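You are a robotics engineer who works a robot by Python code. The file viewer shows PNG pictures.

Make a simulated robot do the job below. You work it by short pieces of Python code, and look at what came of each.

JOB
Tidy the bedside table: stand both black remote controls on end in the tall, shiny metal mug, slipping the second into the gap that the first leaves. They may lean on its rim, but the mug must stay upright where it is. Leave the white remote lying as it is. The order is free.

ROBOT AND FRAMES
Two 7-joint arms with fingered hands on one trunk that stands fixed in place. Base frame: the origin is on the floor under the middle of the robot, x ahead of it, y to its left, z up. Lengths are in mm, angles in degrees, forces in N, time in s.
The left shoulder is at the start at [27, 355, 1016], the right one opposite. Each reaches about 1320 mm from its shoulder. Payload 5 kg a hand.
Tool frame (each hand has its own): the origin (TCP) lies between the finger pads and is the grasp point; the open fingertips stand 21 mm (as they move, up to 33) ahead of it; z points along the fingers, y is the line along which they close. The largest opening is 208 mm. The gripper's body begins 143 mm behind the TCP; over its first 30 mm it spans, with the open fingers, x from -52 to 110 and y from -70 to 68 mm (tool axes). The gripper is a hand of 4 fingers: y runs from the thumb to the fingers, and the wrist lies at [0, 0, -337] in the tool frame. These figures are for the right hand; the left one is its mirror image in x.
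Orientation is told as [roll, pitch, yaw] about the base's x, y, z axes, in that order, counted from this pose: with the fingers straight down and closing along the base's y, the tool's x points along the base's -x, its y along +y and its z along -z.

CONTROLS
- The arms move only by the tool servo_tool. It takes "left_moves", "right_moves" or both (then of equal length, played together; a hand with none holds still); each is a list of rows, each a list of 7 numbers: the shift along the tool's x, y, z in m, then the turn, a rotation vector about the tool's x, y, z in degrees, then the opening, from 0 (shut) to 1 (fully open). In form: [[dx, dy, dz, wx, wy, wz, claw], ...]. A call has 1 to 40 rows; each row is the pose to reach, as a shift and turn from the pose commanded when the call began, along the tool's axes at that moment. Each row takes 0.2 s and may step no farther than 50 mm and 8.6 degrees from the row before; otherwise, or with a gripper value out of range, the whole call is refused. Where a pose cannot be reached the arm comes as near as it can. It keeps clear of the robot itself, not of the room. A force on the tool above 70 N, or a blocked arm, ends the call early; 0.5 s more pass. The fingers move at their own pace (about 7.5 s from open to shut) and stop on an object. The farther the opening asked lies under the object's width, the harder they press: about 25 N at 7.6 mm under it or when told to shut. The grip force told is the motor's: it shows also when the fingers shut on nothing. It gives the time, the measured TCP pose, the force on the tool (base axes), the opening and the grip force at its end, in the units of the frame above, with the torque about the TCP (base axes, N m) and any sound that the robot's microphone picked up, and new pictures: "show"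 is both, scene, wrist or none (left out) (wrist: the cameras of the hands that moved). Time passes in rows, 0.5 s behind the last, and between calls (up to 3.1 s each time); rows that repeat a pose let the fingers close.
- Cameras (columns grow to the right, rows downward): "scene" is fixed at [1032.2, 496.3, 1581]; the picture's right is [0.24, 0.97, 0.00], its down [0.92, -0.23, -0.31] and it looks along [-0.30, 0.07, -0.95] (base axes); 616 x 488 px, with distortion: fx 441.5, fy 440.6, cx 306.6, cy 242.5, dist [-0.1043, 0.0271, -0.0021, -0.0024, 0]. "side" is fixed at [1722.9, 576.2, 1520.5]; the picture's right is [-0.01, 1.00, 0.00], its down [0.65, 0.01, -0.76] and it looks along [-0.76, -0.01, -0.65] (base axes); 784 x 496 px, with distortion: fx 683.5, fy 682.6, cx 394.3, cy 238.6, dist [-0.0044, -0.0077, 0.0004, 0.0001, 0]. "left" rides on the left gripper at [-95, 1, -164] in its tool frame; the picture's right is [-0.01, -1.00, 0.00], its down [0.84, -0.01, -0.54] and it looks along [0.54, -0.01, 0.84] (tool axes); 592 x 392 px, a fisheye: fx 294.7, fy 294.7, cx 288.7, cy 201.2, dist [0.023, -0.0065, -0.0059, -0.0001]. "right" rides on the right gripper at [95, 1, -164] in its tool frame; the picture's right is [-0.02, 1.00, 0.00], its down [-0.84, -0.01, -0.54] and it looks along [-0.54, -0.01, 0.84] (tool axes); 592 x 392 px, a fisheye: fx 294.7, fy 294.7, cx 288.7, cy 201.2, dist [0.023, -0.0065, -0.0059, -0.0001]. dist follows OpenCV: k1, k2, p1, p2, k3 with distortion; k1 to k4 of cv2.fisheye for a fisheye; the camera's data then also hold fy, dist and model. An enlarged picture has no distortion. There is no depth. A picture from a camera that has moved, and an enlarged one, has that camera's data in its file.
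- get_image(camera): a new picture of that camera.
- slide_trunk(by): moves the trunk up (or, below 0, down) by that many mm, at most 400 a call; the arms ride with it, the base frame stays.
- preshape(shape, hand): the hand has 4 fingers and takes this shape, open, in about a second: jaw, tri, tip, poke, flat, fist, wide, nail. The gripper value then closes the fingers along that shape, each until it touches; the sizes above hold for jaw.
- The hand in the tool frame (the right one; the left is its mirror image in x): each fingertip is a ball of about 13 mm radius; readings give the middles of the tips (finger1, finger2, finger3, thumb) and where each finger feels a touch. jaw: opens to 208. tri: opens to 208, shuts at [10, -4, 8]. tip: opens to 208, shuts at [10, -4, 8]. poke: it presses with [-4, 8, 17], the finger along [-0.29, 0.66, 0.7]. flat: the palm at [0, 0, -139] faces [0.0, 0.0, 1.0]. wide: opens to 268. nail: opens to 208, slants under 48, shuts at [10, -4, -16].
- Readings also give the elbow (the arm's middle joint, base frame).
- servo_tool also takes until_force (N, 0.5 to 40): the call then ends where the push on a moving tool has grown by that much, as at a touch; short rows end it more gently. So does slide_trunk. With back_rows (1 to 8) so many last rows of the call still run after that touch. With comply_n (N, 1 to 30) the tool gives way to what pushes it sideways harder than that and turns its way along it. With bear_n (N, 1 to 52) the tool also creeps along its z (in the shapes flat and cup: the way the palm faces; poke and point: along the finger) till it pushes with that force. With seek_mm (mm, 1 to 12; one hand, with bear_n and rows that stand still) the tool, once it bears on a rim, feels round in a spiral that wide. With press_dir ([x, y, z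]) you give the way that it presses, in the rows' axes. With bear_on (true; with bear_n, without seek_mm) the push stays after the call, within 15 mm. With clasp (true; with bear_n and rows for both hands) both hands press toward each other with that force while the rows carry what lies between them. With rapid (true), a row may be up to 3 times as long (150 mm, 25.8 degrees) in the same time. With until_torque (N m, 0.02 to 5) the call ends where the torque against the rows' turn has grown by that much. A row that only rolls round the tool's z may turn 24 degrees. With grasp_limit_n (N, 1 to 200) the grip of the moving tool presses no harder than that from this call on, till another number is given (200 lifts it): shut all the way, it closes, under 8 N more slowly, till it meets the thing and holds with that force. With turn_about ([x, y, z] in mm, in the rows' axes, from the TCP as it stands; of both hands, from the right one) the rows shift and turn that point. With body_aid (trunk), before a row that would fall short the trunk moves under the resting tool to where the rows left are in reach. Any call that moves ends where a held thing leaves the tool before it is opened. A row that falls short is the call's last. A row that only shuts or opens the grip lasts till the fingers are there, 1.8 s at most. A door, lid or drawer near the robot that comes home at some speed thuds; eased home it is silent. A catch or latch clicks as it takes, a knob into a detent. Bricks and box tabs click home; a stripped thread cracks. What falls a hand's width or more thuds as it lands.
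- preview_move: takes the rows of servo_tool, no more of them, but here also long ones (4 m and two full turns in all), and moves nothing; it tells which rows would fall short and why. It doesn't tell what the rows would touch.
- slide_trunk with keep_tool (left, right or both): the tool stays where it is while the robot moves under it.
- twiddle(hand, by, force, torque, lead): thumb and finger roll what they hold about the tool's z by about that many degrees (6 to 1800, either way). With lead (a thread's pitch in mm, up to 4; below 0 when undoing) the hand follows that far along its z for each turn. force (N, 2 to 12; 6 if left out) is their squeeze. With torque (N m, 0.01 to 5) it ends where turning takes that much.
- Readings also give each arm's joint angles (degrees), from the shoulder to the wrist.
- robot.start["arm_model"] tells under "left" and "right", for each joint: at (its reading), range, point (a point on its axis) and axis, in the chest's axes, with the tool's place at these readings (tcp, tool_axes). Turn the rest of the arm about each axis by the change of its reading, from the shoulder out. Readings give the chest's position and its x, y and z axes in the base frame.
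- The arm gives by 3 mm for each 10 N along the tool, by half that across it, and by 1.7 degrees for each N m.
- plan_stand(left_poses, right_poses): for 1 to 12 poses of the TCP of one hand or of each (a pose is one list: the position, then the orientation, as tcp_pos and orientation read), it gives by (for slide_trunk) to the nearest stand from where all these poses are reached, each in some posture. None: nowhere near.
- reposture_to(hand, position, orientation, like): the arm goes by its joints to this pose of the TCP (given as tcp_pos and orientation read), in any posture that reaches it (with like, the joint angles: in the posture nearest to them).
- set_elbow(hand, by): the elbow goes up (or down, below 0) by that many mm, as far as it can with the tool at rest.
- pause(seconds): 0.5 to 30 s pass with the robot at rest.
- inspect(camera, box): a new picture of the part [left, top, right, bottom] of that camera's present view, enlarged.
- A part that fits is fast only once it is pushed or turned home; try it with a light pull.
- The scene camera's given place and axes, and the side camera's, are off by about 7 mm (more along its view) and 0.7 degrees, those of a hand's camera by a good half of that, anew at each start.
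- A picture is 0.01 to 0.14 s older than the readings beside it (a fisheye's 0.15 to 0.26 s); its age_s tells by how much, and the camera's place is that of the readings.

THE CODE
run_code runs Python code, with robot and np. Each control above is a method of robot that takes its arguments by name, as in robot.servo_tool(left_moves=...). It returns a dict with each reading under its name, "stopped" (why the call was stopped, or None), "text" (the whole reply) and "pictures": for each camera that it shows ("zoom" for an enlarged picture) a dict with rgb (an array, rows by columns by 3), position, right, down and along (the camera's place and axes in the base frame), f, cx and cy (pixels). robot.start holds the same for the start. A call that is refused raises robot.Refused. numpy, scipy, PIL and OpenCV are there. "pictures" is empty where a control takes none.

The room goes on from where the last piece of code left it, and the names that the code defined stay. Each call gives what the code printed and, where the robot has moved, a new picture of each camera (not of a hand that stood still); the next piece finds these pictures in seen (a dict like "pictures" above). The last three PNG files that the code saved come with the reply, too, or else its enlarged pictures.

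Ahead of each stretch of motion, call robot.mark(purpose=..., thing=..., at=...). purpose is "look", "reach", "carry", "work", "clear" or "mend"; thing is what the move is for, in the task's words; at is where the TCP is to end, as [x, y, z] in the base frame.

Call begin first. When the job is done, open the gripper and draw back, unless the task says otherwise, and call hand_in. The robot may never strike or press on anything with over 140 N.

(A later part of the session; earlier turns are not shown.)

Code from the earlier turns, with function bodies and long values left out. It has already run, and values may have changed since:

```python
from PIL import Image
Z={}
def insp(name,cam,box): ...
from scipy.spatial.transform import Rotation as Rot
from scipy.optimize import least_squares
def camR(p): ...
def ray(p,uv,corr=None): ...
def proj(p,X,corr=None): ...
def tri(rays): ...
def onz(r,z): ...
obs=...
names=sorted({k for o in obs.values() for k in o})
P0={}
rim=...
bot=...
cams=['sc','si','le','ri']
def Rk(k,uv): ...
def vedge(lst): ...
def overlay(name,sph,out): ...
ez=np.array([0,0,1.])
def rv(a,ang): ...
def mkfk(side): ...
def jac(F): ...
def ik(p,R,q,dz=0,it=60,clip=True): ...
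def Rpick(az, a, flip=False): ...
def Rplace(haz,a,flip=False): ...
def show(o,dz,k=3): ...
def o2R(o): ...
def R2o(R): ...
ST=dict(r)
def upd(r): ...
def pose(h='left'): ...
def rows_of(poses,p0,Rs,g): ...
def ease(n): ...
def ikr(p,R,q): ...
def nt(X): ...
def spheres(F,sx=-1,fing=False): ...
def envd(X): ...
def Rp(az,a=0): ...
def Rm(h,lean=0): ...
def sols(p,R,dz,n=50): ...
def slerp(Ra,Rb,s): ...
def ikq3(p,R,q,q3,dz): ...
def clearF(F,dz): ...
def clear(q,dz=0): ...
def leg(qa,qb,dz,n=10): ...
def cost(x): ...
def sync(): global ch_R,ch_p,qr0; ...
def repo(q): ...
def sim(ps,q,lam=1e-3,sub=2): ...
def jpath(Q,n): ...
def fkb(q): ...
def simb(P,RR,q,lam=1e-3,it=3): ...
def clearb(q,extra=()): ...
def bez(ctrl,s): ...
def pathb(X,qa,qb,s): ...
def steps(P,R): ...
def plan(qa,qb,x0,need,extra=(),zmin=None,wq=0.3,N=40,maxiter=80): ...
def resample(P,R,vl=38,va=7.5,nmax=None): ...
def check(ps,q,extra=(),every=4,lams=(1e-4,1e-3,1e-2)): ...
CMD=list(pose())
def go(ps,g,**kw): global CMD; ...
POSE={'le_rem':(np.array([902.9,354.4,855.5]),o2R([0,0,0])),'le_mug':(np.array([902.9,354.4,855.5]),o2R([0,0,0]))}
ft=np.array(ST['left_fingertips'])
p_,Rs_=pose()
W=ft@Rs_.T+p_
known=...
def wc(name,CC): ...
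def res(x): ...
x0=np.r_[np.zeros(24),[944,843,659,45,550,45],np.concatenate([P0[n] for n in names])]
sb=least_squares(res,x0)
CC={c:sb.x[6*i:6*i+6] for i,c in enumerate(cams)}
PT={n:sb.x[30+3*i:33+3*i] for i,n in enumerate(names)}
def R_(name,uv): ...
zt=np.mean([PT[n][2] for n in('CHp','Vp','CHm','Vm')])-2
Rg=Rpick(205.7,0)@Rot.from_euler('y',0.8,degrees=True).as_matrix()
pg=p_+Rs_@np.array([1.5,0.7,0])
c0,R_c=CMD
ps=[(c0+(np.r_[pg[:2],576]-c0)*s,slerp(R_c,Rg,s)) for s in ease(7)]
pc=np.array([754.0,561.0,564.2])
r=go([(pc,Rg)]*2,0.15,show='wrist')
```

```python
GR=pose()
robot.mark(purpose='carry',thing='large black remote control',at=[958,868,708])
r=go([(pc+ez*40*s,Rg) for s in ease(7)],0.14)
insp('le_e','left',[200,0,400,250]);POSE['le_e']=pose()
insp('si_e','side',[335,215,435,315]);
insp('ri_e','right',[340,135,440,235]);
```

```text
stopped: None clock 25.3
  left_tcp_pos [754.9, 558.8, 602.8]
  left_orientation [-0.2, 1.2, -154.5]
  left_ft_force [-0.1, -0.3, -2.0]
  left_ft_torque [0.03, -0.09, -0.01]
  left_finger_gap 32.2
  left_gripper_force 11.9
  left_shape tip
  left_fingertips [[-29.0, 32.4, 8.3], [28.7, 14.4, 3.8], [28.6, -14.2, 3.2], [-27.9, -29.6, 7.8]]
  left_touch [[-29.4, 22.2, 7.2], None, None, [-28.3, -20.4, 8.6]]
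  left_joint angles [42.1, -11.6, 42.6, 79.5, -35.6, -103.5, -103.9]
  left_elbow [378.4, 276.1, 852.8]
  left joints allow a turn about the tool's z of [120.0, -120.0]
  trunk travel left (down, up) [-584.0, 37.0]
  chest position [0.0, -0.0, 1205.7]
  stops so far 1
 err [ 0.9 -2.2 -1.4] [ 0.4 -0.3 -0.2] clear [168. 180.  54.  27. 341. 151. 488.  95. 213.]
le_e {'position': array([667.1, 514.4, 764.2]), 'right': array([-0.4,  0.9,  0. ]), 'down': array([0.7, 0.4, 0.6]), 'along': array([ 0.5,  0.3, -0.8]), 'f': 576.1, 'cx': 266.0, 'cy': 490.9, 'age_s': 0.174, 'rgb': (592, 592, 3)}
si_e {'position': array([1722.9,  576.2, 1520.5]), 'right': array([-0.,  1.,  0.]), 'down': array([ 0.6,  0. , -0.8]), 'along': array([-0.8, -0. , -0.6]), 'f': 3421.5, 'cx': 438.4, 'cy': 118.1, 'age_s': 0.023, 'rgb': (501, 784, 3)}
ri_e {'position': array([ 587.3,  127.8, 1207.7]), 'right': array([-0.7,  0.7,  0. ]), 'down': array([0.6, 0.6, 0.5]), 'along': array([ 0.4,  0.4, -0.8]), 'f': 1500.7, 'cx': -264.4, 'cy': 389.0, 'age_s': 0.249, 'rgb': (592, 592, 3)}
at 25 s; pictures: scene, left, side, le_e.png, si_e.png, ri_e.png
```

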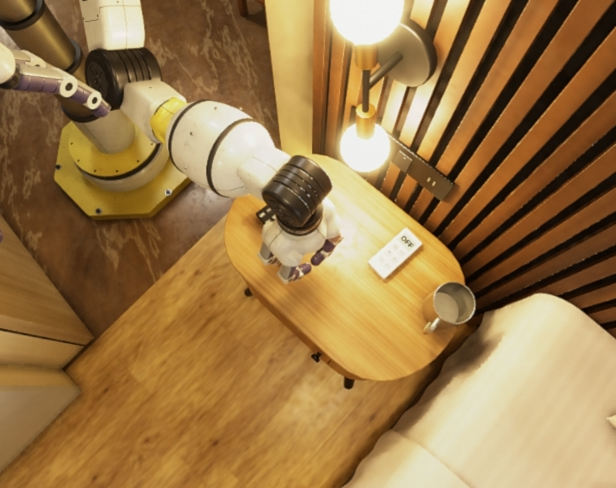

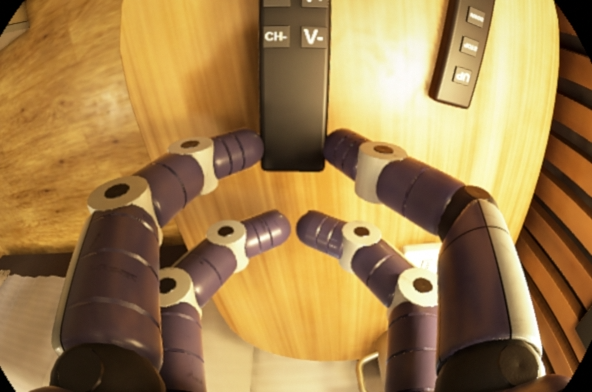

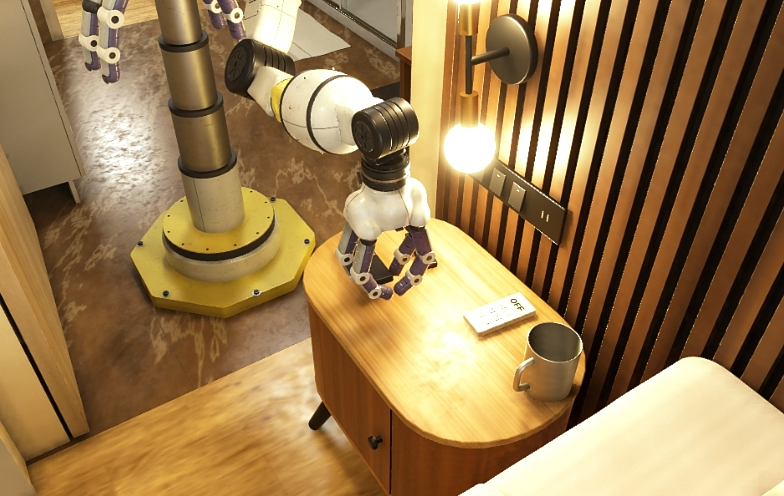

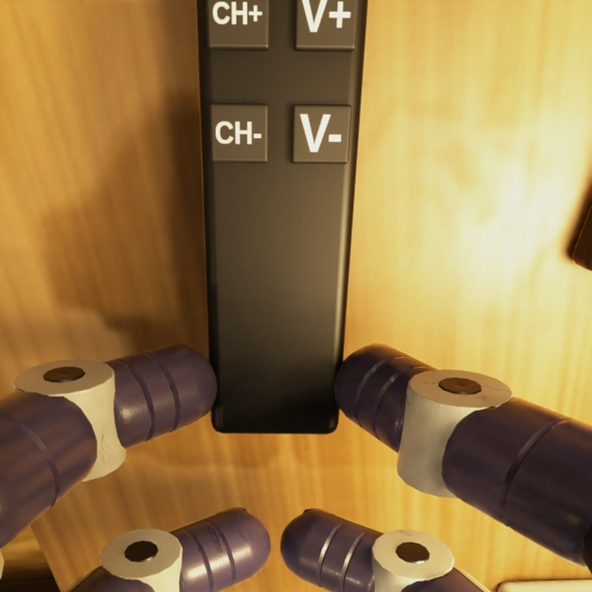

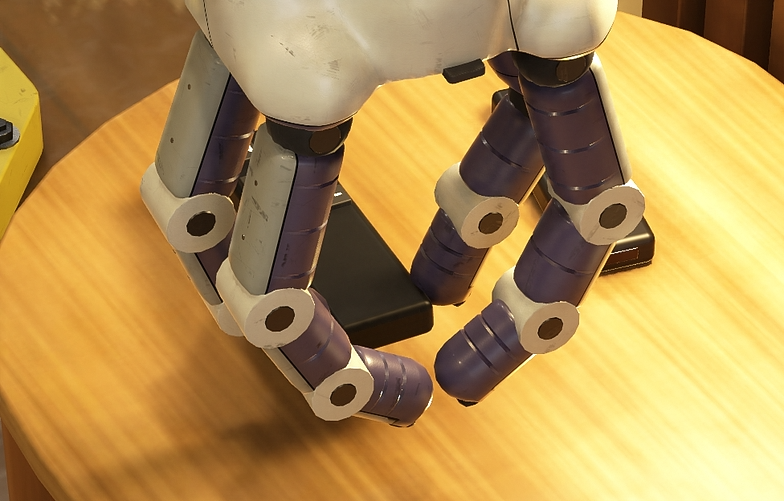

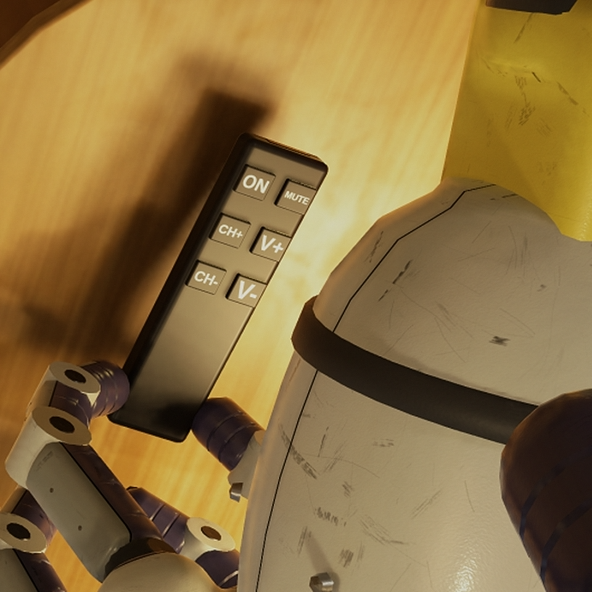

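```python
obs['le_c']=dict(CHm=(241.5,135),Vm=(327.5,135))
res0=res
def res2(x): return np.r_[res0(x),(x[28]-540)/0.7]
sb=least_squares(res2,sb.x);CC={c:sb.x[6*i:6*i+6] for i,c in enumerate(cams)}
np.set_printoptions(precision=2);print(CC,sb.cost,'mug',sb.x[24:30]);print(np.sqrt(np.diag(np.linalg.inv(sb.jac.T@sb.jac)))[24:30])
PT={n:sb.x[30+3*i:33+3*i] for i,n in enumerate(names)};print(PT)
zt=np.mean([PT[n][2] for n in('CHp','Vp','CHm','Vm')])-2
def frame(cs):
    X=np.mean([[onz(R_(c,uv),zt) for uv in l] for c,l in cs.items()],0);c=X.mean(0);u=(X[2]+X[3]-X[0]-X[1])/2;L=np.linalg.norm(u);u/=L
    w=np.linalg.norm(X[1]+X[2]-X[0]-X[3])/2;c[2]=(zt+540)/2;print(c,np.degrees(np.arctan2(u[1],u[0])),L,w,zt-540);return c,np.c_[u,np.cross(ez,u),ez]
cT,RT=frame({'sc_rem':[(135,230),(186,192),(338,370),(285,408)],'si_rem':[(160,211),(247,186),(391,402),(298,430)]})
cS,RS=frame({'sc_rem':[(301,92),(346,66),(444,203),(399,231)],'si_rem':[(442,117),(515,102),(605,262),(529,277)]})
KT={n:RT.T@(PT[n]-cT) for n in('ON','MUTE','CHp','Vp','CHm','Vm')};KS={n:RS.T@(PT[n]-cS) for n in('DOWN','STOP','UP')};print(KT,KS)
def inhand(x,G,c,R,pin):
    # object pose in the tool frame: as gripped, then turned about the pinch and shifted
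    c0=G[1].T@(c-G[0]);Ro=G[1].T@R;D=Rot.from_rotvec(np.radians(x[3:])).as_matrix();return pin+D@(c0-pin)+x[:3],D@Ro
def fitin(o,K,G,c,R,pin):
    p_,Rs_=pose()
    def f(x):
        ch,Rh=inhand(x,G,c,R,pin);r=list(x[:3]/1.5)+[x[3]/2,x[4]/30,x[5]/2]
        for nm,d_ in o.items():
            for n,uv in d_.items():
                oo,d=R_(nm,uv);r+=list(np.cross(p_+Rs_@(ch+Rh@K[n])-oo,d)/(0.3 if nm[:2]=='le' else 2))
        return r
    s=least_squares(f,np.zeros(6));print('fit',s.x,s.cost);return inhand(s.x,G,c,R,pin)
PIN=np.array([-28.7,0.5,7.5])
ch,Rh=fitin({'le_e':dict(CHm=(239,133),Vm=(321.5,134),CHp=(238,14),Vp=(326,15)),'ri_e':dict(ON=(256,185),MUTE=(297,198),CHp=(231,232),Vp=(272,245),CHm=(207,278),Vm=(247,291))},KT,GR,cT,RT,PIN);print(ch,Rh)
```

```text
{'sc': array([ 4.42,  1.31,  7.02, -0.21, -0.22, -0.25]), 'si': array([ 3.23, -1.74, -1.74,  0.12,  0.32, -0.02]), 'le': array([-1.85, -4.08,  1.8 ,  0.16, -0.67,  0.57]), 'ri': array([ 0.81, -3.05,  9.35, -0.25, -0.43, -0.49])} 47.7477548465024 mug [949.42 845.27 647.41  45.11 541.01  45.  ]
[0.86 0.93 0.67 0.17 0.62 1.  ]
{'CHm': array([672.53, 509.78, 557.1 ]), 'CHp': array([650.82, 499.15, 557.08]), 'DOWN': array([583.55, 623.37, 555.83]), 'FAN': array([797.63, 740.46, 555.28]), 'MODE': array([794.17, 793.09, 555.69]), 'MUTE': array([619.7 , 507.43, 556.5 ]), 'ON': array([628.97, 488.8 , 556.82]), 'STOP': array([606.4 , 631.01, 556.  ]), 'SWING': array([816.19, 750.31, 554.75]), 'UP': array([629.09, 638.97, 555.35]), 'Vm': array([663.33, 528.54, 556.44]), 'Vp': array([641.5 , 517.71, 556.63]), 'minus': array([786.51, 762.41, 555.66]), 'plus': array([805.6 , 771.73, 555.63])}
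[677.15 523.16 547.41] 25.652171974358343 146.79263605160997 39.90123906591922 14.814760897915562
[601.01 628.21 547.41] 19.093338714306295 111.20415350808672 33.75759641567314 14.814760897915562
{'ON': array([-58.3 , -10.12,   9.41]), 'MUTE': array([-58.59,  10.68,   9.1 ]), 'CHp': array([-34.13, -10.25,   9.68]), 'Vp': array([-34.5 ,  10.51,   9.23]), 'CHm': array([ -9.95, -10.07,   9.69]), 'Vm': array([-10.12,  10.83,   9.03])} {'DOWN': array([-18.09,   1.14,   8.42]), 'STOP': array([6.01, 0.89, 8.59]), 'UP': array([30.05,  0.98,  7.94])}
fit [ 2.05  0.71 -0.32 -0.19  7.2   0.87] 3.5712997649274336
[-84.39   1.27  20.08] [[ 0.99  0.01 -0.11]
 [ 0.01 -1.   -0.01]
 [-0.11  0.01 -0.99]]
at 25 s; pictures: none, as the robot has not moved
```

```python
np.set_printoptions(precision=0)
MUG=sb.x[24:26].copy();RIM=sb.x[26];H=252
hv=np.array([np.cos(np.radians(H)),np.sin(np.radians(H)),0]);sv=-hv;lv=np.cross(ez,sv)
def msl(X): d=np.array(X)-np.r_[MUG,0];return np.array([d@sv,d@lv,d[2]])
def tool_for(ch,Rh,lean,s_bot,z_bot,L,sign=1,l=0):
    # object's long axis (sign*u) up, leaning toward +s by lean; face normal toward the hand
    up=np.cos(np.radians(lean))*ez+np.sin(np.radians(lean))*sv;n=-np.cos(np.radians(lean))*sv+np.sin(np.radians(lean))*ez
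    Ro=np.c_[sign*up,np.cross(n,sign*up),n];c=np.r_[MUG,z_bot]+s_bot*sv+l*lv+up*L/2
    R=Ro@Rh.T;return c-R@ch,R
ph,Rhv=tool_for(ch,Rh,8,12,RIM+22,147);pf,_=tool_for(ch,Rh,8,12,546,147);print(ph,pf,R2o(Rhv))
for q3 in (20,35,50):
    for p in (ph,pf):
        q=ikq3(p,Rhv,[48,-4,40,53,-105,-43,-11],q3,0);print(q,clearb(q[None])[0])
qa=sync();qb=ikq3(ph,Rhv,[48,-4,40,53,-105,-43,-11],38,0)
ex=[(ch+Rh[:,0]*k,22) for k in(-58,-20,20)]
s=plan(qa,qb,[qa+(qb-qa)*k for k in(.25,.5,.75)],np.array([60,60,52,0,50,80,80,65,22]),extra=ex)
P,R=pathb(s.x[None],qa,qb,np.linspace(0,1,201));dl,da=steps(P,R);print(s.fun,dl.sum(),da.sum())
ps=resample(P[0],R[0],vl=28,va=6);check(ps,qa,ex,every=2)
print(np.array([p+R_o@(ch-Rh[:,0]*73.5) for p,R_o in ps]).T)
```

```text
[955. 868. 829.] [955. 868. 706.] [   3.   76. -105.]
[ 46.   5.  20.  54. -78. -58. -19.] [ 75. 128.  66. 204. 125. 191. 582. 147. 132.]
[ 47.   7.  20.  36. -88. -54.  -0.] [ 75. 120.  63.  80.  19. 196. 595. 149.   9.]
[ 49.  -2.  35.  54. -93. -50. -20.] [ 75. 145.  90. 204. 125. 179. 534.  96. 132.]
[  49.    2.   35.   36. -104.  -49.    1.] [ 75. 135.  77.  80.  19. 190. 567. 116.   9.]
[  54.   -7.   50.   54. -108.  -42.  -18.] [ 75. 145. 109. 204. 125. 171. 495.  45. 132.]
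[  52.   -1.   50.   36. -120.  -45.    3.] [ 75. 145.  90.  80.  19. 185. 545.  84.   9.]
669.2169178340451 456.7286466520577 98.25093941312534
lam 0.0001 end [ 49.  -2.  36.  54. -93. -49. -20.] min [ 75. 145.  51.   1.  51. 148. 482.  71.  15.] maxstep 12.577878223388424
1 [775. 572. 615.] [  42.  -12.   42.   81.  -35. -100. -102.] [170. 181.  52.   2. 323. 150. 486.  89. 205.]
3 [814. 599. 641.] [ 42. -12.  41.  83. -35. -93. -99.] [171. 182.  51.   7. 278. 149. 483.  79. 168.]
5 [849. 629. 671.] [ 42. -12.  40.  84. -34. -85. -96.] [168. 182.  51.  17. 236. 148. 482.  73. 130.]
7 [878. 662. 703.] [ 42. -12.  40.  86. -35. -77. -91.] [157. 183.  52.  31. 198. 148. 484.  71. 106.]
9 [902. 698. 737.] [ 41. -12.  39.  86. -36. -68. -86.] [142. 182.  52.  48. 174. 148. 487.  74. 104.]
11 [920. 737. 770.] [ 40. -11.  39.  86. -39. -57. -79.] [124. 181.  51.  69. 168. 149. 493.  81.  87.]
13 [932. 774. 800.] [ 40. -11.  39.  83. -45. -46. -68.] [106. 176.  54.  91. 139. 150. 497.  92.  52.]
15 [942. 809. 825.] [ 43. -11.  41.  77. -65. -39. -48.] [ 95. 165.  74. 112.  96. 153. 491.  94.  21.]
17 [950. 848. 835.] [ 47.  -6.  38.  63. -87. -45. -27.] [ 86. 156. 104. 119.  65. 168. 511. 103.  22.]
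19 [955. 868. 829.] [ 49.  -2.  36.  54. -93. -49. -20.] [ 75. 145.  90. 113.  51. 179. 532.  95.  15.]
lam 0.001 end [ 49.  -2.  36.  54. -93. -49. -20.] min [ 75. 145.  51.   1.  51. 148. 482.  71.  15.] maxstep 12.541961092279792
lam 0.01 end [ 49.  -2.  35.  54. -93. -50. -20.] min [ 75. 145.  51.   1.  51. 148. 482.  71.  15.] maxstep 12.342848814582453
[[621. 638. 664. 689. 715. 740. 764. 789. 812. 836. 858. 880. 900. 920. 938. 953. 959. 958. 955. 953.]
 [495. 502. 513. 526. 540. 555. 571. 589. 609. 629. 652. 676. 700. 724. 748. 773. 799. 828. 847. 857.]
 [571. 571. 572. 574. 577. 581. 586. 593. 600. 609. 618. 628. 638. 648. 659. 669. 676. 676. 673. 669.]]
at 25 s; pictures: none, as the robot has not moved
```

```python
np.set_printoptions(precision=1)
P2=P[0]+ez*10*np.sin(np.pi*np.linspace(0,1,201))[:,None]
ps=resample(P2,R[0],vl=26,va=5.5)
r=go(ps,0.14)
insp('le_f','left',[200,0,400,250])
insp('si_f','side',[470,225,650,415]);
insp('sc_f','scene',[400,260,520,370]);
```

```text
stopped: stopped in row 11 (left hand): the held thing left the tool; the commanded pose is now the measured one clock 27.8
  left_tcp_pos [901.5, 692.5, 740.1]
  left_orientation [2.3, 41.8, -135.5]
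  left_ft_force [0.5, 0.2, 1.1]
  left_ft_torque [-0.05, 0.07, -0.04]
  left_finger_gap 27.7
  left_gripper_force 0.1
  left_shape tip
  left_fingertips [[-29.2, 25.6, 7.5], [29.7, 27.1, 7.7], [29.6, -27.1, 7.4], [-29.0, -27.1, 7.8]]
  left_joint angles [41.4, -12.0, 39.0, 86.0, -36.0, -69.5, -86.4]
  left_elbow [370.9, 271.5, 848.0]
  left joints allow a turn about the tool's z of [160.0, -50.0]
  trunk travel left (down, up) [-584.0, 37.0]
  chest position [-0.1, -0.0, 1205.8]
  stops so far 1
  stopped in row 11 (left hand) the held thing left the tool; the commanded pose is now the measured one
 err [ -53.  -175.8  -88.8] [-29.6  17.4 -29.4] clear [146. 182.  54. 144. 178. 149. 485.  69. 108.]
le_f {'position': array([769.4, 570.3, 798.4]), 'right': array([-0.7,  0.7, -0. ]), 'down': array([0.2, 0.2, 1. ]), 'along': array([ 0.7,  0.7, -0.3]), 'f': 576.1, 'cx': 266.0, 'cy': 490.9, 'age_s': 0.186, 'rgb': (592, 592, 3)}
si_f {'position': array([1722.9,  576.2, 1520.5]), 'right': array([-0.,  1.,  0.]), 'down': array([ 0.6,  0. , -0.8]), 'along': array([-0.8, -0. , -0.6]), 'f': 1799.5, 'cx': -44.7, 'cy': 35.8, 'age_s': 0.035, 'rgb': (501, 784, 3)}
sc_f {'position': array([1032.2,  496.3, 1581. ]), 'right': array([0.2, 1. , 0. ]), 'down': array([ 0.9, -0.2, -0.3]), 'along': array([-0.3,  0.1, -1. ]), 'f': 1867.6, 'cx': -360.0, 'cy': -74.8, 'age_s': 0.021, 'rgb': (488, 616, 3)}
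at 28 s; pictures: scene, left, side, le_f.png, si_f.png, sc_f.png
```

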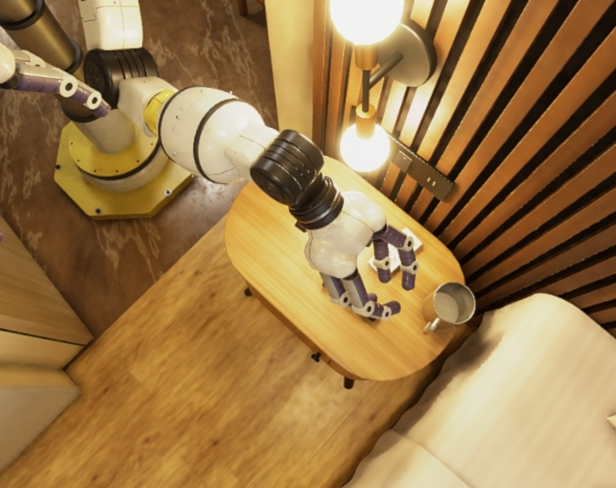

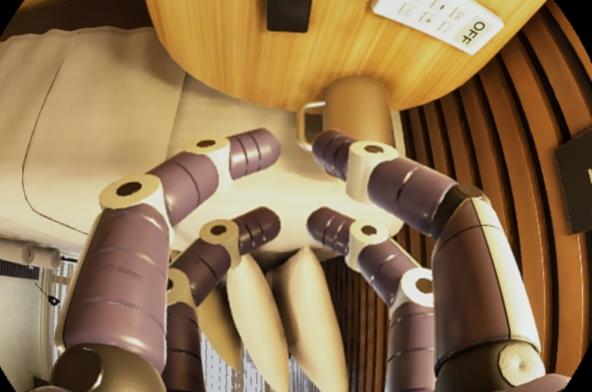

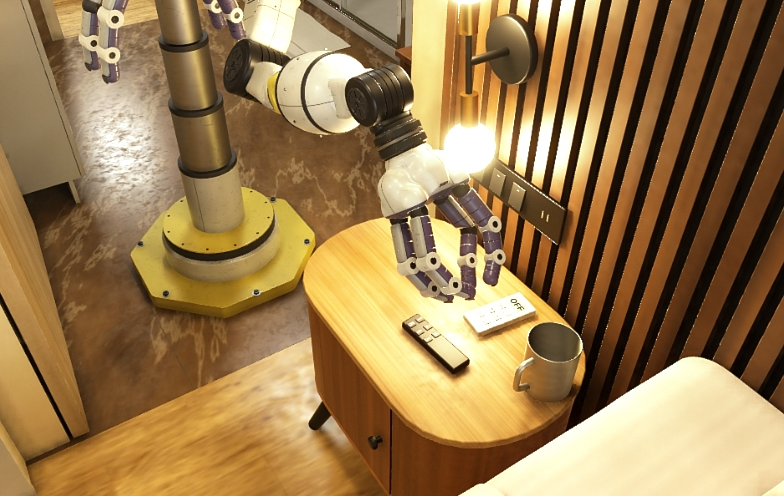

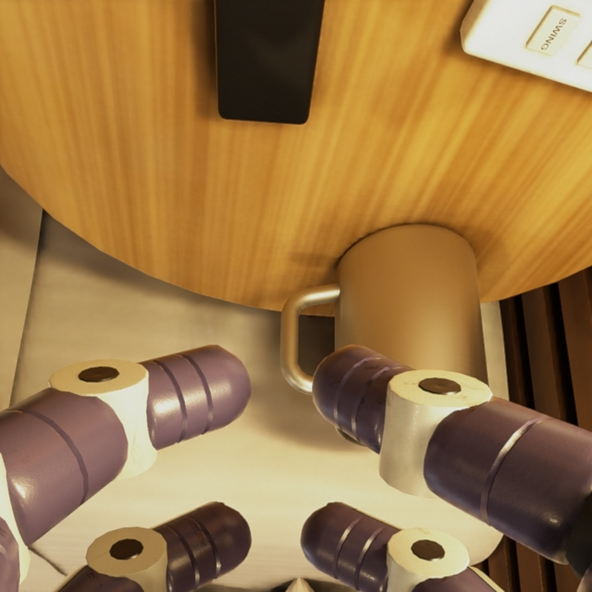

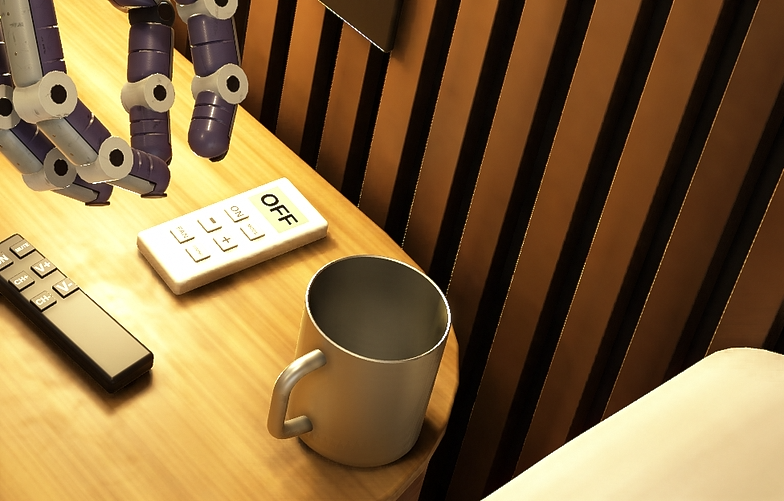

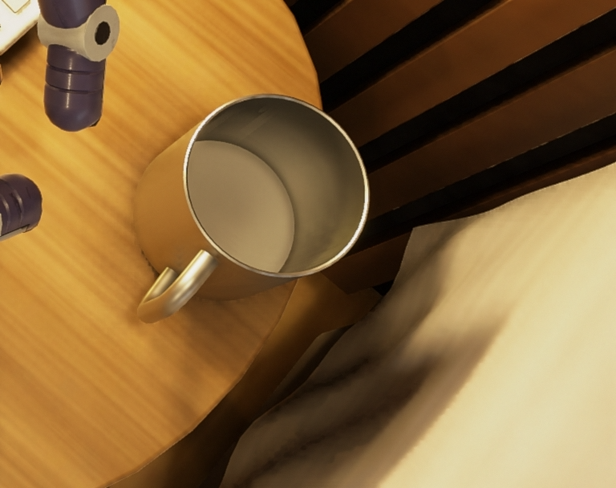

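```python
print(r['text'])
insp('si_g','side',[390,300,480,385]);
insp('ri_g','right',[310,180,440,310]);
old=Z['si_mug']['rgb'].astype(int);new=robot.inspect(camera='side',box=[490,305,610,415])['pictures']['zoom']['rgb'].astype(int)
Image.fromarray(np.clip(np.abs(old-new)*3,0,255).astype('uint8')).save('diff.png')
```

```text
clock: 27.8
left_tcp_pos: [901.5, 692.5, 740.1]
left_orientation: [2.3, 41.8, -135.5]
left_ft_force: [0.5, 0.2, 1.1]
left_ft_torque: [-0.05, 0.07, -0.04]
left_finger_gap: 27.7
left_gripper_force: 0.1
left_shape: tip
left_fingertips: [[-29.2, 25.6, 7.5], [29.7, 27.1, 7.7], [29.6, -27.1, 7.4], [-29.0, -27.1, 7.8]]
left_joint angles: [41.4, -12.0, 39.0, 86.0, -36.0, -69.5, -86.4]
left_elbow: [370.9, 271.5, 848.0]
right_tcp_pos: [653.4, 191.7, 1041.9]
right_orientation: [0.0, 0.4, 45.2]
right_ft_force: [0.2, 0.0, 0.6]
right_ft_torque: [-0.02, -0.01, -0.01]
right_finger_gap: 207.9
right_gripper_force: 0.0
right_shape: jaw
right_fingertips: [[28.8, 116.6, 8.6], [-28.8, 115.3, 8.7], [-29.5, -116.0, 8.7], [29.1, -117.2, 7.9]]
right_joint angles: [116.3, -9.2, -106.1, 67.3, -57.8, 83.3, 115.6]
right_elbow: [471.3, -237.1, 1419.1]
left joints allow a turn about the tool's z of: [160.0, -50.0]
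trunk travel left (down, up): [-584.0, 37.0]
chest position: [-0.1, -0.0, 1205.8]
chest axes: [[1.0, 0.0, -0.0005], [0.0, 1.0, 0.0], [0.0005, 0.0, 1.0]]
stops so far: 1
stopped in row 11 (left hand): the held thing left the tool; the commanded pose is now the measured one
si_g {'position': array([1722.9,  576.2, 1520.5]), 'right': array([-0.,  1.,  0.]), 'down': array([ 0.6,  0. , -0.8]), 'along': array([-0.8, -0. , -0.6]), 'f': 4023.7, 'cx': 152.1, 'cy': -361.9, 'age_s': 0.035, 'rgb': (501, 784, 3)}
ri_g {'position': array([ 587.2,  127.7, 1207.8]), 'right': array([-0.7,  0.7,  0. ]), 'down': array([0.6, 0.6, 0.5]), 'along': array([ 0.4,  0.4, -0.8]), 'f': 1146.3, 'cx': -83.1, 'cy': 98.1, 'age_s': 0.228, 'rgb': (592, 592, 3)}
at 28 s; pictures: si_g.png, ri_g.png, diff.png
```

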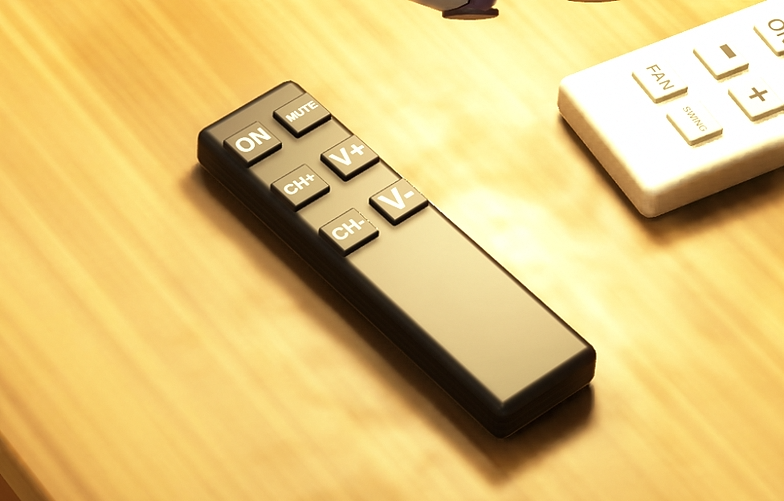

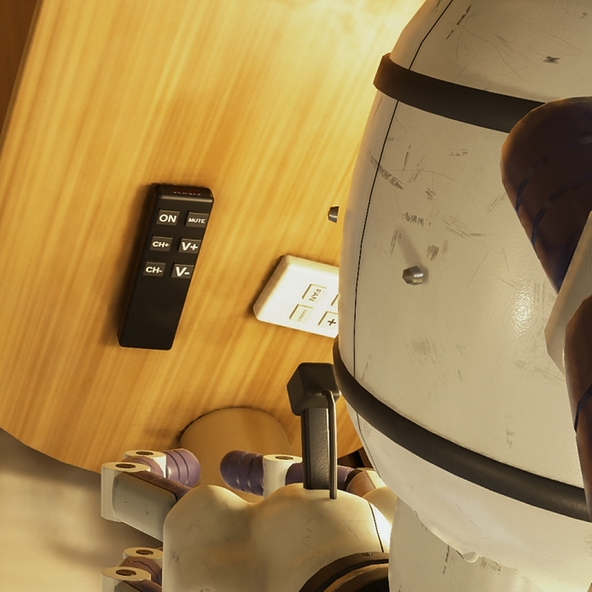

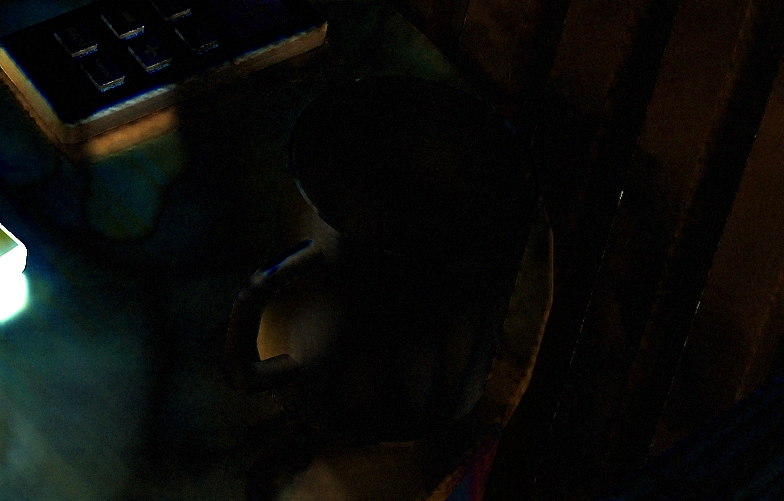

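```python
cT,RT=frame({'si_rem':[(160,211),(247,186),(391,402),(298,430)]})
cT,RT=frame({'si_g':[(198,133),(291,80),(597,349),(501,406)]})
print([RT.T@(onz(R_('le_f',uv),zt)-cT) for uv in [(218,119),(308,125),(215,2),(326,2)]])
print([RT.T@(onz(R_('ri_g',uv),zt)-cT) for uv in [(121,347),(171,350)]])
az=np.degrees(np.arctan2(RT[1,0],RT[0,0]))
Rg=Rpick(az+180,0)@Rot.from_euler('y',1.0,degrees=True).as_matrix()
pin=cT+RT[:,0]*(73.5-22);pin[2]=555;pg=pin-Rg@PIN;print(pg)
qa=sync()
for up in (0,20,60):
    q,ok=ik(pg+ez*up,Rg,qa);print(ok,q,clearb(q[None])[0])
```

```text
[677.7 523.1 547.4] 25.703244924419373 146.44090028183638 40.41913397460539 14.814760897915562
[867.6 649.9 547.4] 39.59690447278012 145.39563682761218 38.703219305010784 14.814760897915562
[array([ 87.7, -18.5,   7.4]), array([87.3, 23.7,  7.4]), array([ 37.3, -18.5,   7.4]), array([34. , 23.8,  7.4])]
[array([ 73.9, -18. ,   7.4]), array([73.5, 20.9,  7.4])]
[929.  701.3 563. ]
False [ 68.8  17.9  47.1   6.  -37.8 -73.6 -73.6] [ 45.4  76.3 -21.4 -10.6 153.1 233.7 666.8 157.6  45.4]
False [ 70.   18.   46.6   6.  -38.1 -74.7 -73.5] [ 46.7  76.7 -18.2   8.5 147.4 234.2 665.5 158.7  39.6]
False [ 72.   17.7  45.8   7.4 -38.5 -77.6 -73.8] [ 52.6  79.3 -13.3  47.5 139.5 233.9 663.1 157.8  39.7]
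at 28 s; pictures: none, as the robot has not moved
```

```python
np.set_printoptions(precision=0)
for a in (-15,-20,-25):
    Rg=Rpick(az+180,a);pg=pin-Rg@PIN
    q,ok=ik(pg,Rg,qa);print(a,'minnorm',q,clearb(q[None])[0])
    for q3 in (60,80): q=ikq3(pg,Rg,q,q3,0);print(a,q,clearb(q[None])[0])
    c_=Rg.T@(cT-pg);R_h=Rg.T@RT
    for lean in (8,14):
        pf,Rf=tool_for(c_,R_h,lean,12 if lean==8 else 3,545,147);q=ikq3(pf,Rf,[48,-4,40,53,-105,-43,-11],40,0);print('   place',lean,q,clearb(q[None])[0],'cam',pf+Rf@[-110,0,-170],'wrist',nt(pf+Rf@[0,0,-337]))
Rg=Rpick(az,0);pn=cT-RT[:,0]*55;pn[2]=555;q=ikq3(pn-Rg@PIN,Rg,[44,-13,49,76,-39,-98,74],45,0);print('near',q,clearb(q[None])[0])
np.set_printoptions(precision=1)
print(onz(R_('le_f',(553,35)),PT['SWING'][2]),PT['SWING'])
print([np.linalg.norm(onz(R_('le_f',uv),541)[:2]-MUG) for uv in [(340,260),(370,234),(415,223),(455,232),(475,255)]])
p_,Rs_=pose();print(Rs_.T@(Z['le_f']['position']-p_),Rs_.T@camR(Z['le_f'])*100)
```

```text
-15 minnorm [ 55.   4.  45.  42. -36. -74. -82.] [145. 130.  25. -13. 127. 197. 574.  89.  30.]
-15 [ 59.   0.  60.  42. -49. -70. -86.] [152. 143.  39. -13. 127. 192. 552.  54.  30.]
-15 [ 66.  -2.  80.  42. -67. -63. -91.] [152. 147.  51. -13. 127. 190. 539.  25.  30.]
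   place 8 [  54.    8.   40.    6. -146.  -66.   38.] [ 80. 110.  84.  23.  43. 207. 606. 117.  18.] cam [904. 708. 568.] wrist [  32. 1004.  656.]
   place 14 [  57.   10.   40.    3. -141.  -63.   35.] [ 82. 106.  70.  30.  25. 211. 614. 110.   8.] cam [903. 703. 584.] wrist [  30. 1008.  691.]
-20 minnorm [ 51.   0.  45.  51. -35. -72. -83.] [152. 143.  40. -13. 129. 186. 553.  97.  32.]
-20 [ 56.  -4.  60.  51. -48. -67. -89.] [152. 154.  57. -13. 129. 180. 522.  46.  32.]
-20 [ 65.  -7.  80.  51. -64. -59. -95.] [152. 160.  71. -13. 129. 177. 501.   0.  32.]
   place 8 [  52.    8.   40.    8. -151.  -69.   41.] [ 75. 111.  91.  18.  59. 205. 605. 127.  28.] cam [907. 717. 553.] wrist [  31. 1006.  626.]
   place 14 [  55.    9.   40.    6. -146.  -65.   38.] [ 78. 109.  80.  24.  39. 208. 610. 117.  16.] cam [905. 710. 569.] wrist [  30. 1007.  661.]
-25 minnorm [ 47.  -2.  44.  57. -34. -69. -84.] [153. 153.  56. -13. 131. 177. 539. 112.  33.]
-25 [ 54.  -7.  60.  57. -47. -63. -91.] [153. 164.  75. -13. 131. 170. 499.  50.  33.]
-25 [ 63. -11.  80.  57. -61. -55. -98.] [153. 171.  75. -13. 131. 167. 473. -14.  33.]
   place 8 [  50.    7.   40.    9. -154.  -72.   44.] [ 74. 113. 101.  15.  76. 202. 602. 135.  37.] cam [911. 727. 540.] wrist [  28. 1010.  597.]
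   place 14 [  53.    8.   40.    7. -150.  -68.   41.] [ 74. 110.  87.  19.  54. 206. 608. 126.  26.] cam [908. 719. 554.] wrist [  29. 1009.  631.]
near [ 47.  -5.  45.  63. -34. -96.  93.] [166. 161.  71. -12. 231. 170. 520. 107. 153.]
[824.2 763.5 554.8] [816.2 750.3 554.8]
[np.float64(40.69929162510737), np.float64(29.165770362670592), np.float64(26.838872759935377), np.float64(34.023935574126035), np.float64(46.90532614841886)]
[ -95.2    1.1 -163.4] [[  -1.5   84.2   53.9]
 [-100.    -1.1   -1. ]
 [  -0.2  -53.9   84.2]]
at 28 s; pictures: none, as the robot has not moved
```

```python
def rows_of(poses,p0,Rs,g):
    out=[];last=np.zeros(3)
    for i,(p,R) in enumerate(poses):
        gi=g[i] if hasattr(g,'__len__') else g
        w=np.degrees(Rot.from_matrix(Rs.T@R).as_rotvec());a=np.linalg.norm(w)
        if a>1:
            w2=w-360*w/a
            if np.linalg.norm(w2-last)<np.linalg.norm(w-last):w=w2
        last=w;out.append([float(v) for v in np.r_[Rs.T@(p-p0)/1000,w,gi]])
    return out
np.set_printoptions(precision=0)
cT=cT+RT[:,1]*0.5
Rg=Rpick(az,-0.8);pn=cT-RT[:,0]*53.5;pn[2]=556;pg=pn-Rg@PIN;print(pg)
qb=ikq3(np.r_[pg[:2],600],Rg,[44,-13,49,76,-39,-98,90],45,0)
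qa,_=ik(*CMD,sync())
s=plan(qa,qb,[qa+(qb-qa)*k for k in(.25,.5,.75)],np.array([60,60,54,15,50,80,80,65,40]),zmin=600,wq=0.1)
P,R=pathb(s.x[None],qa,qb,np.linspace(0,1,201));dl,da=steps(P,R);print(s.fun,dl.sum(),da.sum())
ps=resample(P[0],R[0],vl=30,va=8);check(ps,qa,every=3)
print(robot.preview_move(left_moves=rows_of(ps,*CMD,0.275))['text'])
```

```text
[804. 598. 564.]
790.0804611482814 207.6382583814298 238.78819961718798
lam 0.0001 end [ 55. -10.  58.  65. -49. -95.  86.] min [148. 169.  60.  13. 159. 140. 411.  35. 100.] maxstep 10.916348861752333
1 [897. 693. 725.] [ 44. -11.  37.  80. -45. -72. -82.] [152. 179.  74. 129. 169. 152. 483.  64. 102.]
4 [886. 687. 701.] [ 48.  -9.  30.  59. -69. -79. -60.] [186. 173. 106.  92. 162. 160. 482.  68. 106.]
7 [884. 685. 698.] [ 47.  -7.  22.  46. -83. -80. -28.] [192. 169. 119.  86. 161. 163. 462. 103. 101.]
10 [873. 677. 688.] [ 44.  -7.  18.  43. -90. -80.   2.] [193. 170. 124.  74. 180. 161. 447. 131. 111.]
13 [857. 662. 675.] [ 41.  -7.  16.  45. -91. -80.  27.] [197. 174. 155.  61. 195. 157. 434. 153. 123.]
16 [840. 642. 661.] [ 39. -10.  17.  50. -90. -81.  48.] [210. 180. 184.  31. 217. 150. 420. 150. 139.]
19 [825. 624. 644.] [ 39. -12.  21.  55. -85. -81.  64.] [218. 187. 160.  21. 240. 143. 411. 131. 153.]
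22 [814. 610. 628.] [ 41. -15.  28.  61. -77. -83.  75.] [210. 191. 131.  18. 260. 140. 421.  99. 161.]
25 [807. 605. 614.] [ 45. -15.  38.  64. -67. -86.  82.] [201. 189. 119.  13. 274. 143. 451.  71. 165.]
28 [803. 604. 604.] [ 51. -13.  50.  66. -56. -91.  85.] [177. 180.  94.  17. 256. 154. 459.  63. 171.]
31 [804. 598. 600.] [ 55. -10.  58.  65. -49. -95.  86.] [165. 171.  69.  25. 240. 164. 477.  35. 170.]
lam 0.001 end [ 55. -10.  58.  65. -49. -95.  86.] min [148. 169.  60.  13. 159. 140. 411.  35. 100.] maxstep 10.915862639928733
lam 0.01 end [ 55. -10.  58.  65. -49. -95.  86.] min [148. 169.  60.  13. 159. 140. 411.  35. 100.] maxstep 10.90034712241264
every row is in reach
left fingertips at the last pose, as now bent (base frame): [[810.0, 637.0, 591.0], [765.0, 601.0, 592.0], [799.0, 559.0, 592.0], [844.0, 596.0, 590.0]]
at 28 s; pictures: scene, side
```

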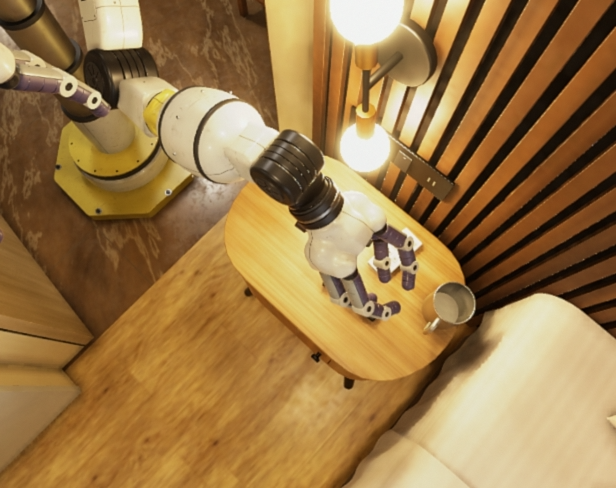

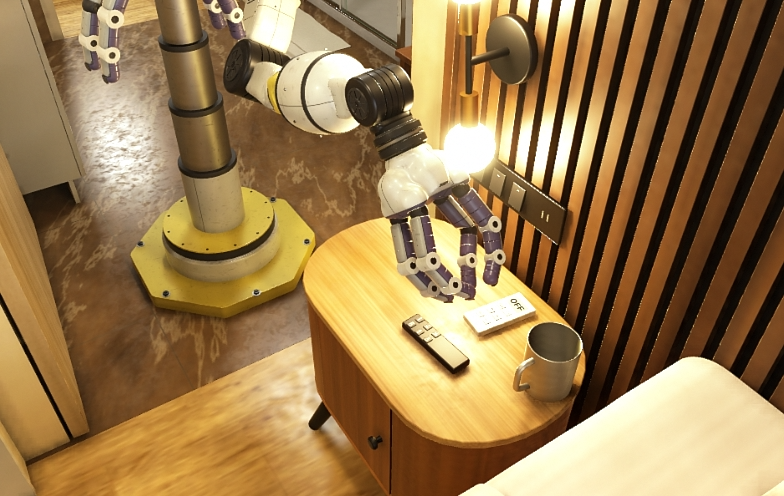

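```python
s=plan(qa,qb,s.x,np.array([60,60,54,27,50,80,80,65,40]),zmin=600,wq=0.6)
P,R=pathb(s.x[None],qa,qb,np.linspace(0,1,201));dl,da=steps(P,R);print(s.fun,dl.sum(),da.sum())
ps=resample(P[0],R[0],vl=30,va=8);check(ps,qa,every=4,lams=(1e-3,))
c=clearb(sim(ps,qa)).min(0)
assert c[2]>45 and c[3]>18 and c[7]>45
np.set_printoptions(precision=1)
robot.mark(purpose='mend',thing='large black remote control',at=pg.round().tolist())
r=go(ps,0.275)
insp('le_h','left',[200,0,400,250])
```

```text
932.5393066552037 215.92127921448179 277.96557195846015
0 [902. 694. 738.] [ 42. -12.  38.  84. -39. -70. -86.] [149. 181.  61. 145. 175. 150. 485.  66. 108.]
4 [898. 691. 720.] [ 45.  -9.  27.  64. -67. -75. -69.] [189. 174. 107. 107. 159. 158. 487.  70. 115.]
8 [891. 683. 717.] [ 42.  -6.  15.  48. -89. -77. -28.] [198. 170. 122. 102. 165. 161. 452. 132. 112.]
12 [873. 666. 702.] [ 38.  -5.   9.  46. -95. -78.  10.] [202. 170. 124.  49. 187. 160. 443. 175. 123.]
16 [851. 652. 688.] [ 34.  -6.   7.  50. -96. -79.  42.] [199. 174. 159.  47. 209. 155. 436. 191. 142.]
20 [832. 641. 676.] [ 32.  -8.   9.  56. -92. -79.  68.] [209. 180. 154.  25. 236. 149. 425. 180. 157.]
24 [820. 630. 662.] [ 33. -11.  15.  63. -84. -79.  89.] [203. 188. 116.  31. 259. 141. 418. 147. 164.]
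28 [817. 618. 646.] [ 36. -15.  25.  69. -72. -79. 101.] [202. 194. 105.  31. 266. 136. 429.  94. 166.]
32 [817. 611. 622.] [ 45. -14.  40.  71. -55. -87.  99.] [185. 186. 102.  27. 265. 146. 460.  65. 166.]
36 [804. 598. 600.] [ 52.  -8.  52.  65. -43. -97.  89.] [165. 167.  69.  25. 240. 167. 493.  61. 170.]
lam 0.001 end [ 52.  -8.  52.  65. -43. -97.  89.] min [149. 167.  61.  25. 158. 136. 418.  60. 107.] maxstep 10.795562602174265
stopped: None clock 35.7
  left_tcp_pos [804.8, 597.6, 598.6]
  left_orientation [0.2, 0.8, 39.5]
  left_ft_force [-0.6, 0.0, 0.4]
  left_ft_torque [0.02, -0.02, 0.02]
  left_finger_gap 56.3
  left_gripper_force 0.0
  left_shape tip
  left_fingertips [[-28.6, 42.5, 8.7], [28.8, 41.3, 8.1], [28.5, -40.3, 8.2], [-29.2, -40.8, 9.2]]
  left_joint angles [49.8, -6.2, 47.2, 64.5, -38.1, -99.2, 91.3]
  left_elbow [424.8, 324.8, 897.4]
  left joints allow a turn about the tool's z of [310.0, -90.0]
  trunk travel left (down, up) [-584.0, 37.0]
  chest position [-0.2, -0.1, 1205.9]
  stops so far 1
 err [ 0.4  0.  -1.4] [ 0.2  0.1 -0.1] clear [165. 163.  69.  23. 240. 170. 507.  81. 169.]
le_h {'position': array([879. , 660. , 762.2]), 'right': array([ 0.6, -0.8, -0. ]), 'down': array([-0.6, -0.5,  0.6]), 'along': array([-0.4, -0.4, -0.8]), 'f': 576.1, 'cx': 266.0, 'cy': 490.9, 'age_s': 0.169, 'rgb': (592, 592, 3)}
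at 36 s; pictures: scene, left, side, le_h.png
```

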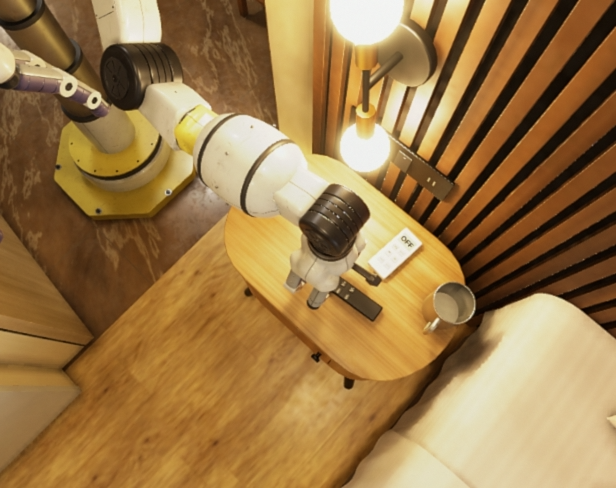

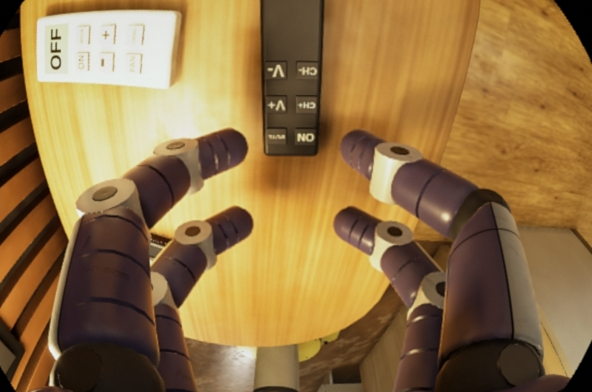

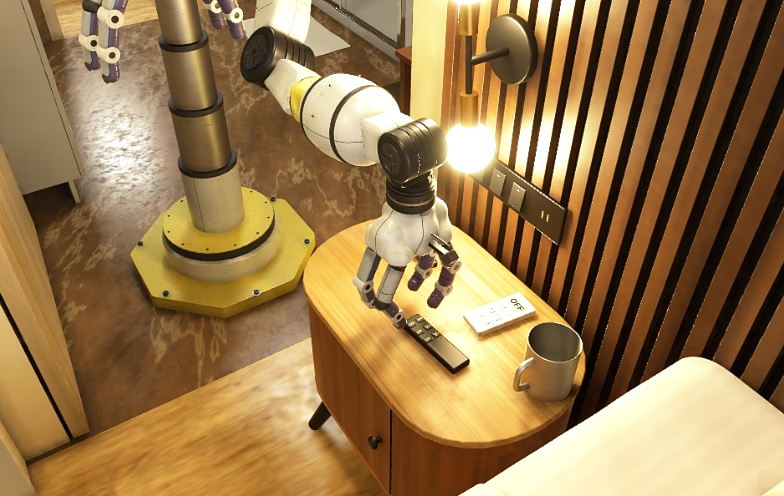

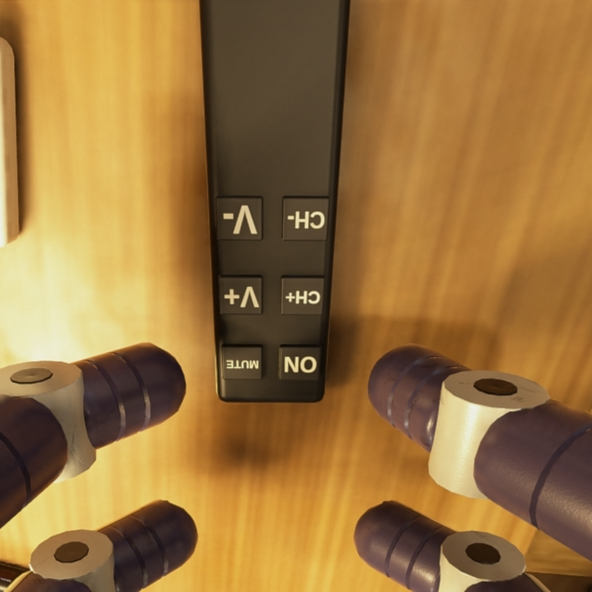

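```python
KT={'ON':np.array([-58.4,-10.4,9.4]),'MUTE':np.array([-58.4,10.4,9.4]),'CHp':np.array([-34.25,-10.4,9.4]),'Vp':np.array([-34.25,10.4,9.4]),'CHm':np.array([-10.1,-10.4,9.4]),'Vm':np.array([-10.1,10.4,9.4])}
def fitflat(o,K,c,az,sz=30):
    def f(x):
        R=Rot.from_euler('z',x[3],degrees=True).as_matrix();r=[(x[2]-c[2])/sz]
        for nm,d_ in o.items():
            for n,uv in d_.items():
                oo,d=R_(nm,uv);r+=list(np.cross(x[:3]+R@K[n]-oo,d)/0.3)
        return r
    s=least_squares(f,np.r_[c,az]);print(s.x,s.cost);return s.x
oh={'le_h':dict(Vm=(240,218),CHm=(305,219),Vp=(241,295),CHp=(302,296),MUTE=(242,363),ON=(300,364))}
x=fitflat(oh,KT,cT,az);x2=fitflat(oh,KT,cT,az,0.1);print(cT,az)
p_,Rs_=pose();print(Rs_.T@(x[:3]-p_),Rs_.T@(x2[:3]-p_))
```

```text
[866.1 651.4 547.9  39. ] 0.7067177985381984
[866.  651.3 547.4  39. ] 0.8182365560080618
[867.3 650.3 547.4] 39.59690447278012
[-82.2   2.4  49.5] [-82.1   2.4  50.1]
at 36 s; pictures: none, as the robot has not moved
```

```python
cT=np.array([866.2,651.2,547.5]);az=39.1;RT=Rot.from_euler('z',az,degrees=True).as_matrix()
Rg=Rpick(az,-1.0);pn=cT-RT[:,0]*52.5;pn[2]=556;pg=pn-Rg@PIN
c0,R_c=CMD
r=go([(c0+(np.r_[pg[:2],567]-c0)*s,slerp(R_c,Rg,s)) for s in ease(5)],0.275)
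if r['stopped'] is None:
    r=go([tuple(CMD)]*4,0.275,bear_n=4);CMD=[np.r_[pg[:2],pose()[0][2]],Rg]
insp('le_i','left',[200,0,400,250]);
```

```text
stopped: None clock 37.1
  left_tcp_pos [804.2, 600.3, 567.1]
  left_orientation [0.0, 1.4, 39.1]
  left_ft_force [-0.4, -0.2, 0.6]
  left_ft_torque [-0.01, -0.05, 0.0]
  left_finger_gap 56.3
  left_gripper_force 0.0
  left_shape tip
  left_fingertips [[-28.6, 42.5, 8.7], [28.8, 41.3, 8.1], [28.5, -40.3, 8.2], [-29.2, -40.8, 9.2]]
  left_joint angles [49.2, -5.2, 47.9, 61.1, -37.2, -96.6, 91.8]
  left_elbow [422.5, 339.8, 891.8]
  left joints allow a turn about the tool's z of [300.0, -90.0]
  trunk travel left (down, up) [-584.0, 37.0]
  chest position [-0.1, -0.1, 1206.0]
  stops so far 1
 err [0.6 0.6 0.1] [-0.3  0.3 -0. ] clear [164. 161.  67.  -8. 226. 172. 517.  89. 149.]
stopped: None clock 38.3
  left_tcp_pos [804.1, 600.5, 562.6]
  left_orientation [0.2, 1.1, 39.2]
  left_ft_force [-0.6, -0.9, 3.0]
  left_mean force [-0.62, -0.33, 1.43]
  left_ft_torque [0.09, -0.08, 0.03]
  left_finger_gap 57.3
  left_gripper_force 0.0
  left_shape tip
  left_fingertips [[-28.4, 40.5, 8.3], [28.8, 41.3, 8.1], [28.5, -40.3, 8.2], [-29.2, -40.8, 9.2]]
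  left_touch [[-37.3, 40.2, 22.8], None, None, [-36.8, -44.8, 23.3]]
  left_joint angles [48.9, -5.2, 47.9, 61.0, -37.1, -96.0, 92.0]
  left_elbow [420.6, 333.3, 888.2]
  left joints allow a turn about the tool's z of [300.0, -90.0]
  trunk travel left (down, up) [-584.0, 37.0]
  chest position [-0.2, -0.1, 1206.0]
  stops so far 1
 err [ 0.5  0.8 -4.4] [0.1 0.2 0.1] clear [163. 161.  67. -13. 226. 172. 517.  92. 147.]
le_i {'position': array([879. , 662.5, 724.2]), 'right': array([ 0.6, -0.8, -0. ]), 'down': array([-0.6, -0.5,  0.6]), 'along': array([-0.4, -0.4, -0.8]), 'f': 576.1, 'cx': 266.0, 'cy': 490.9, 'age_s': 0.185, 'rgb': (592, 592, 3)}
at 38 s; pictures: scene, left, side, le_i.png
```

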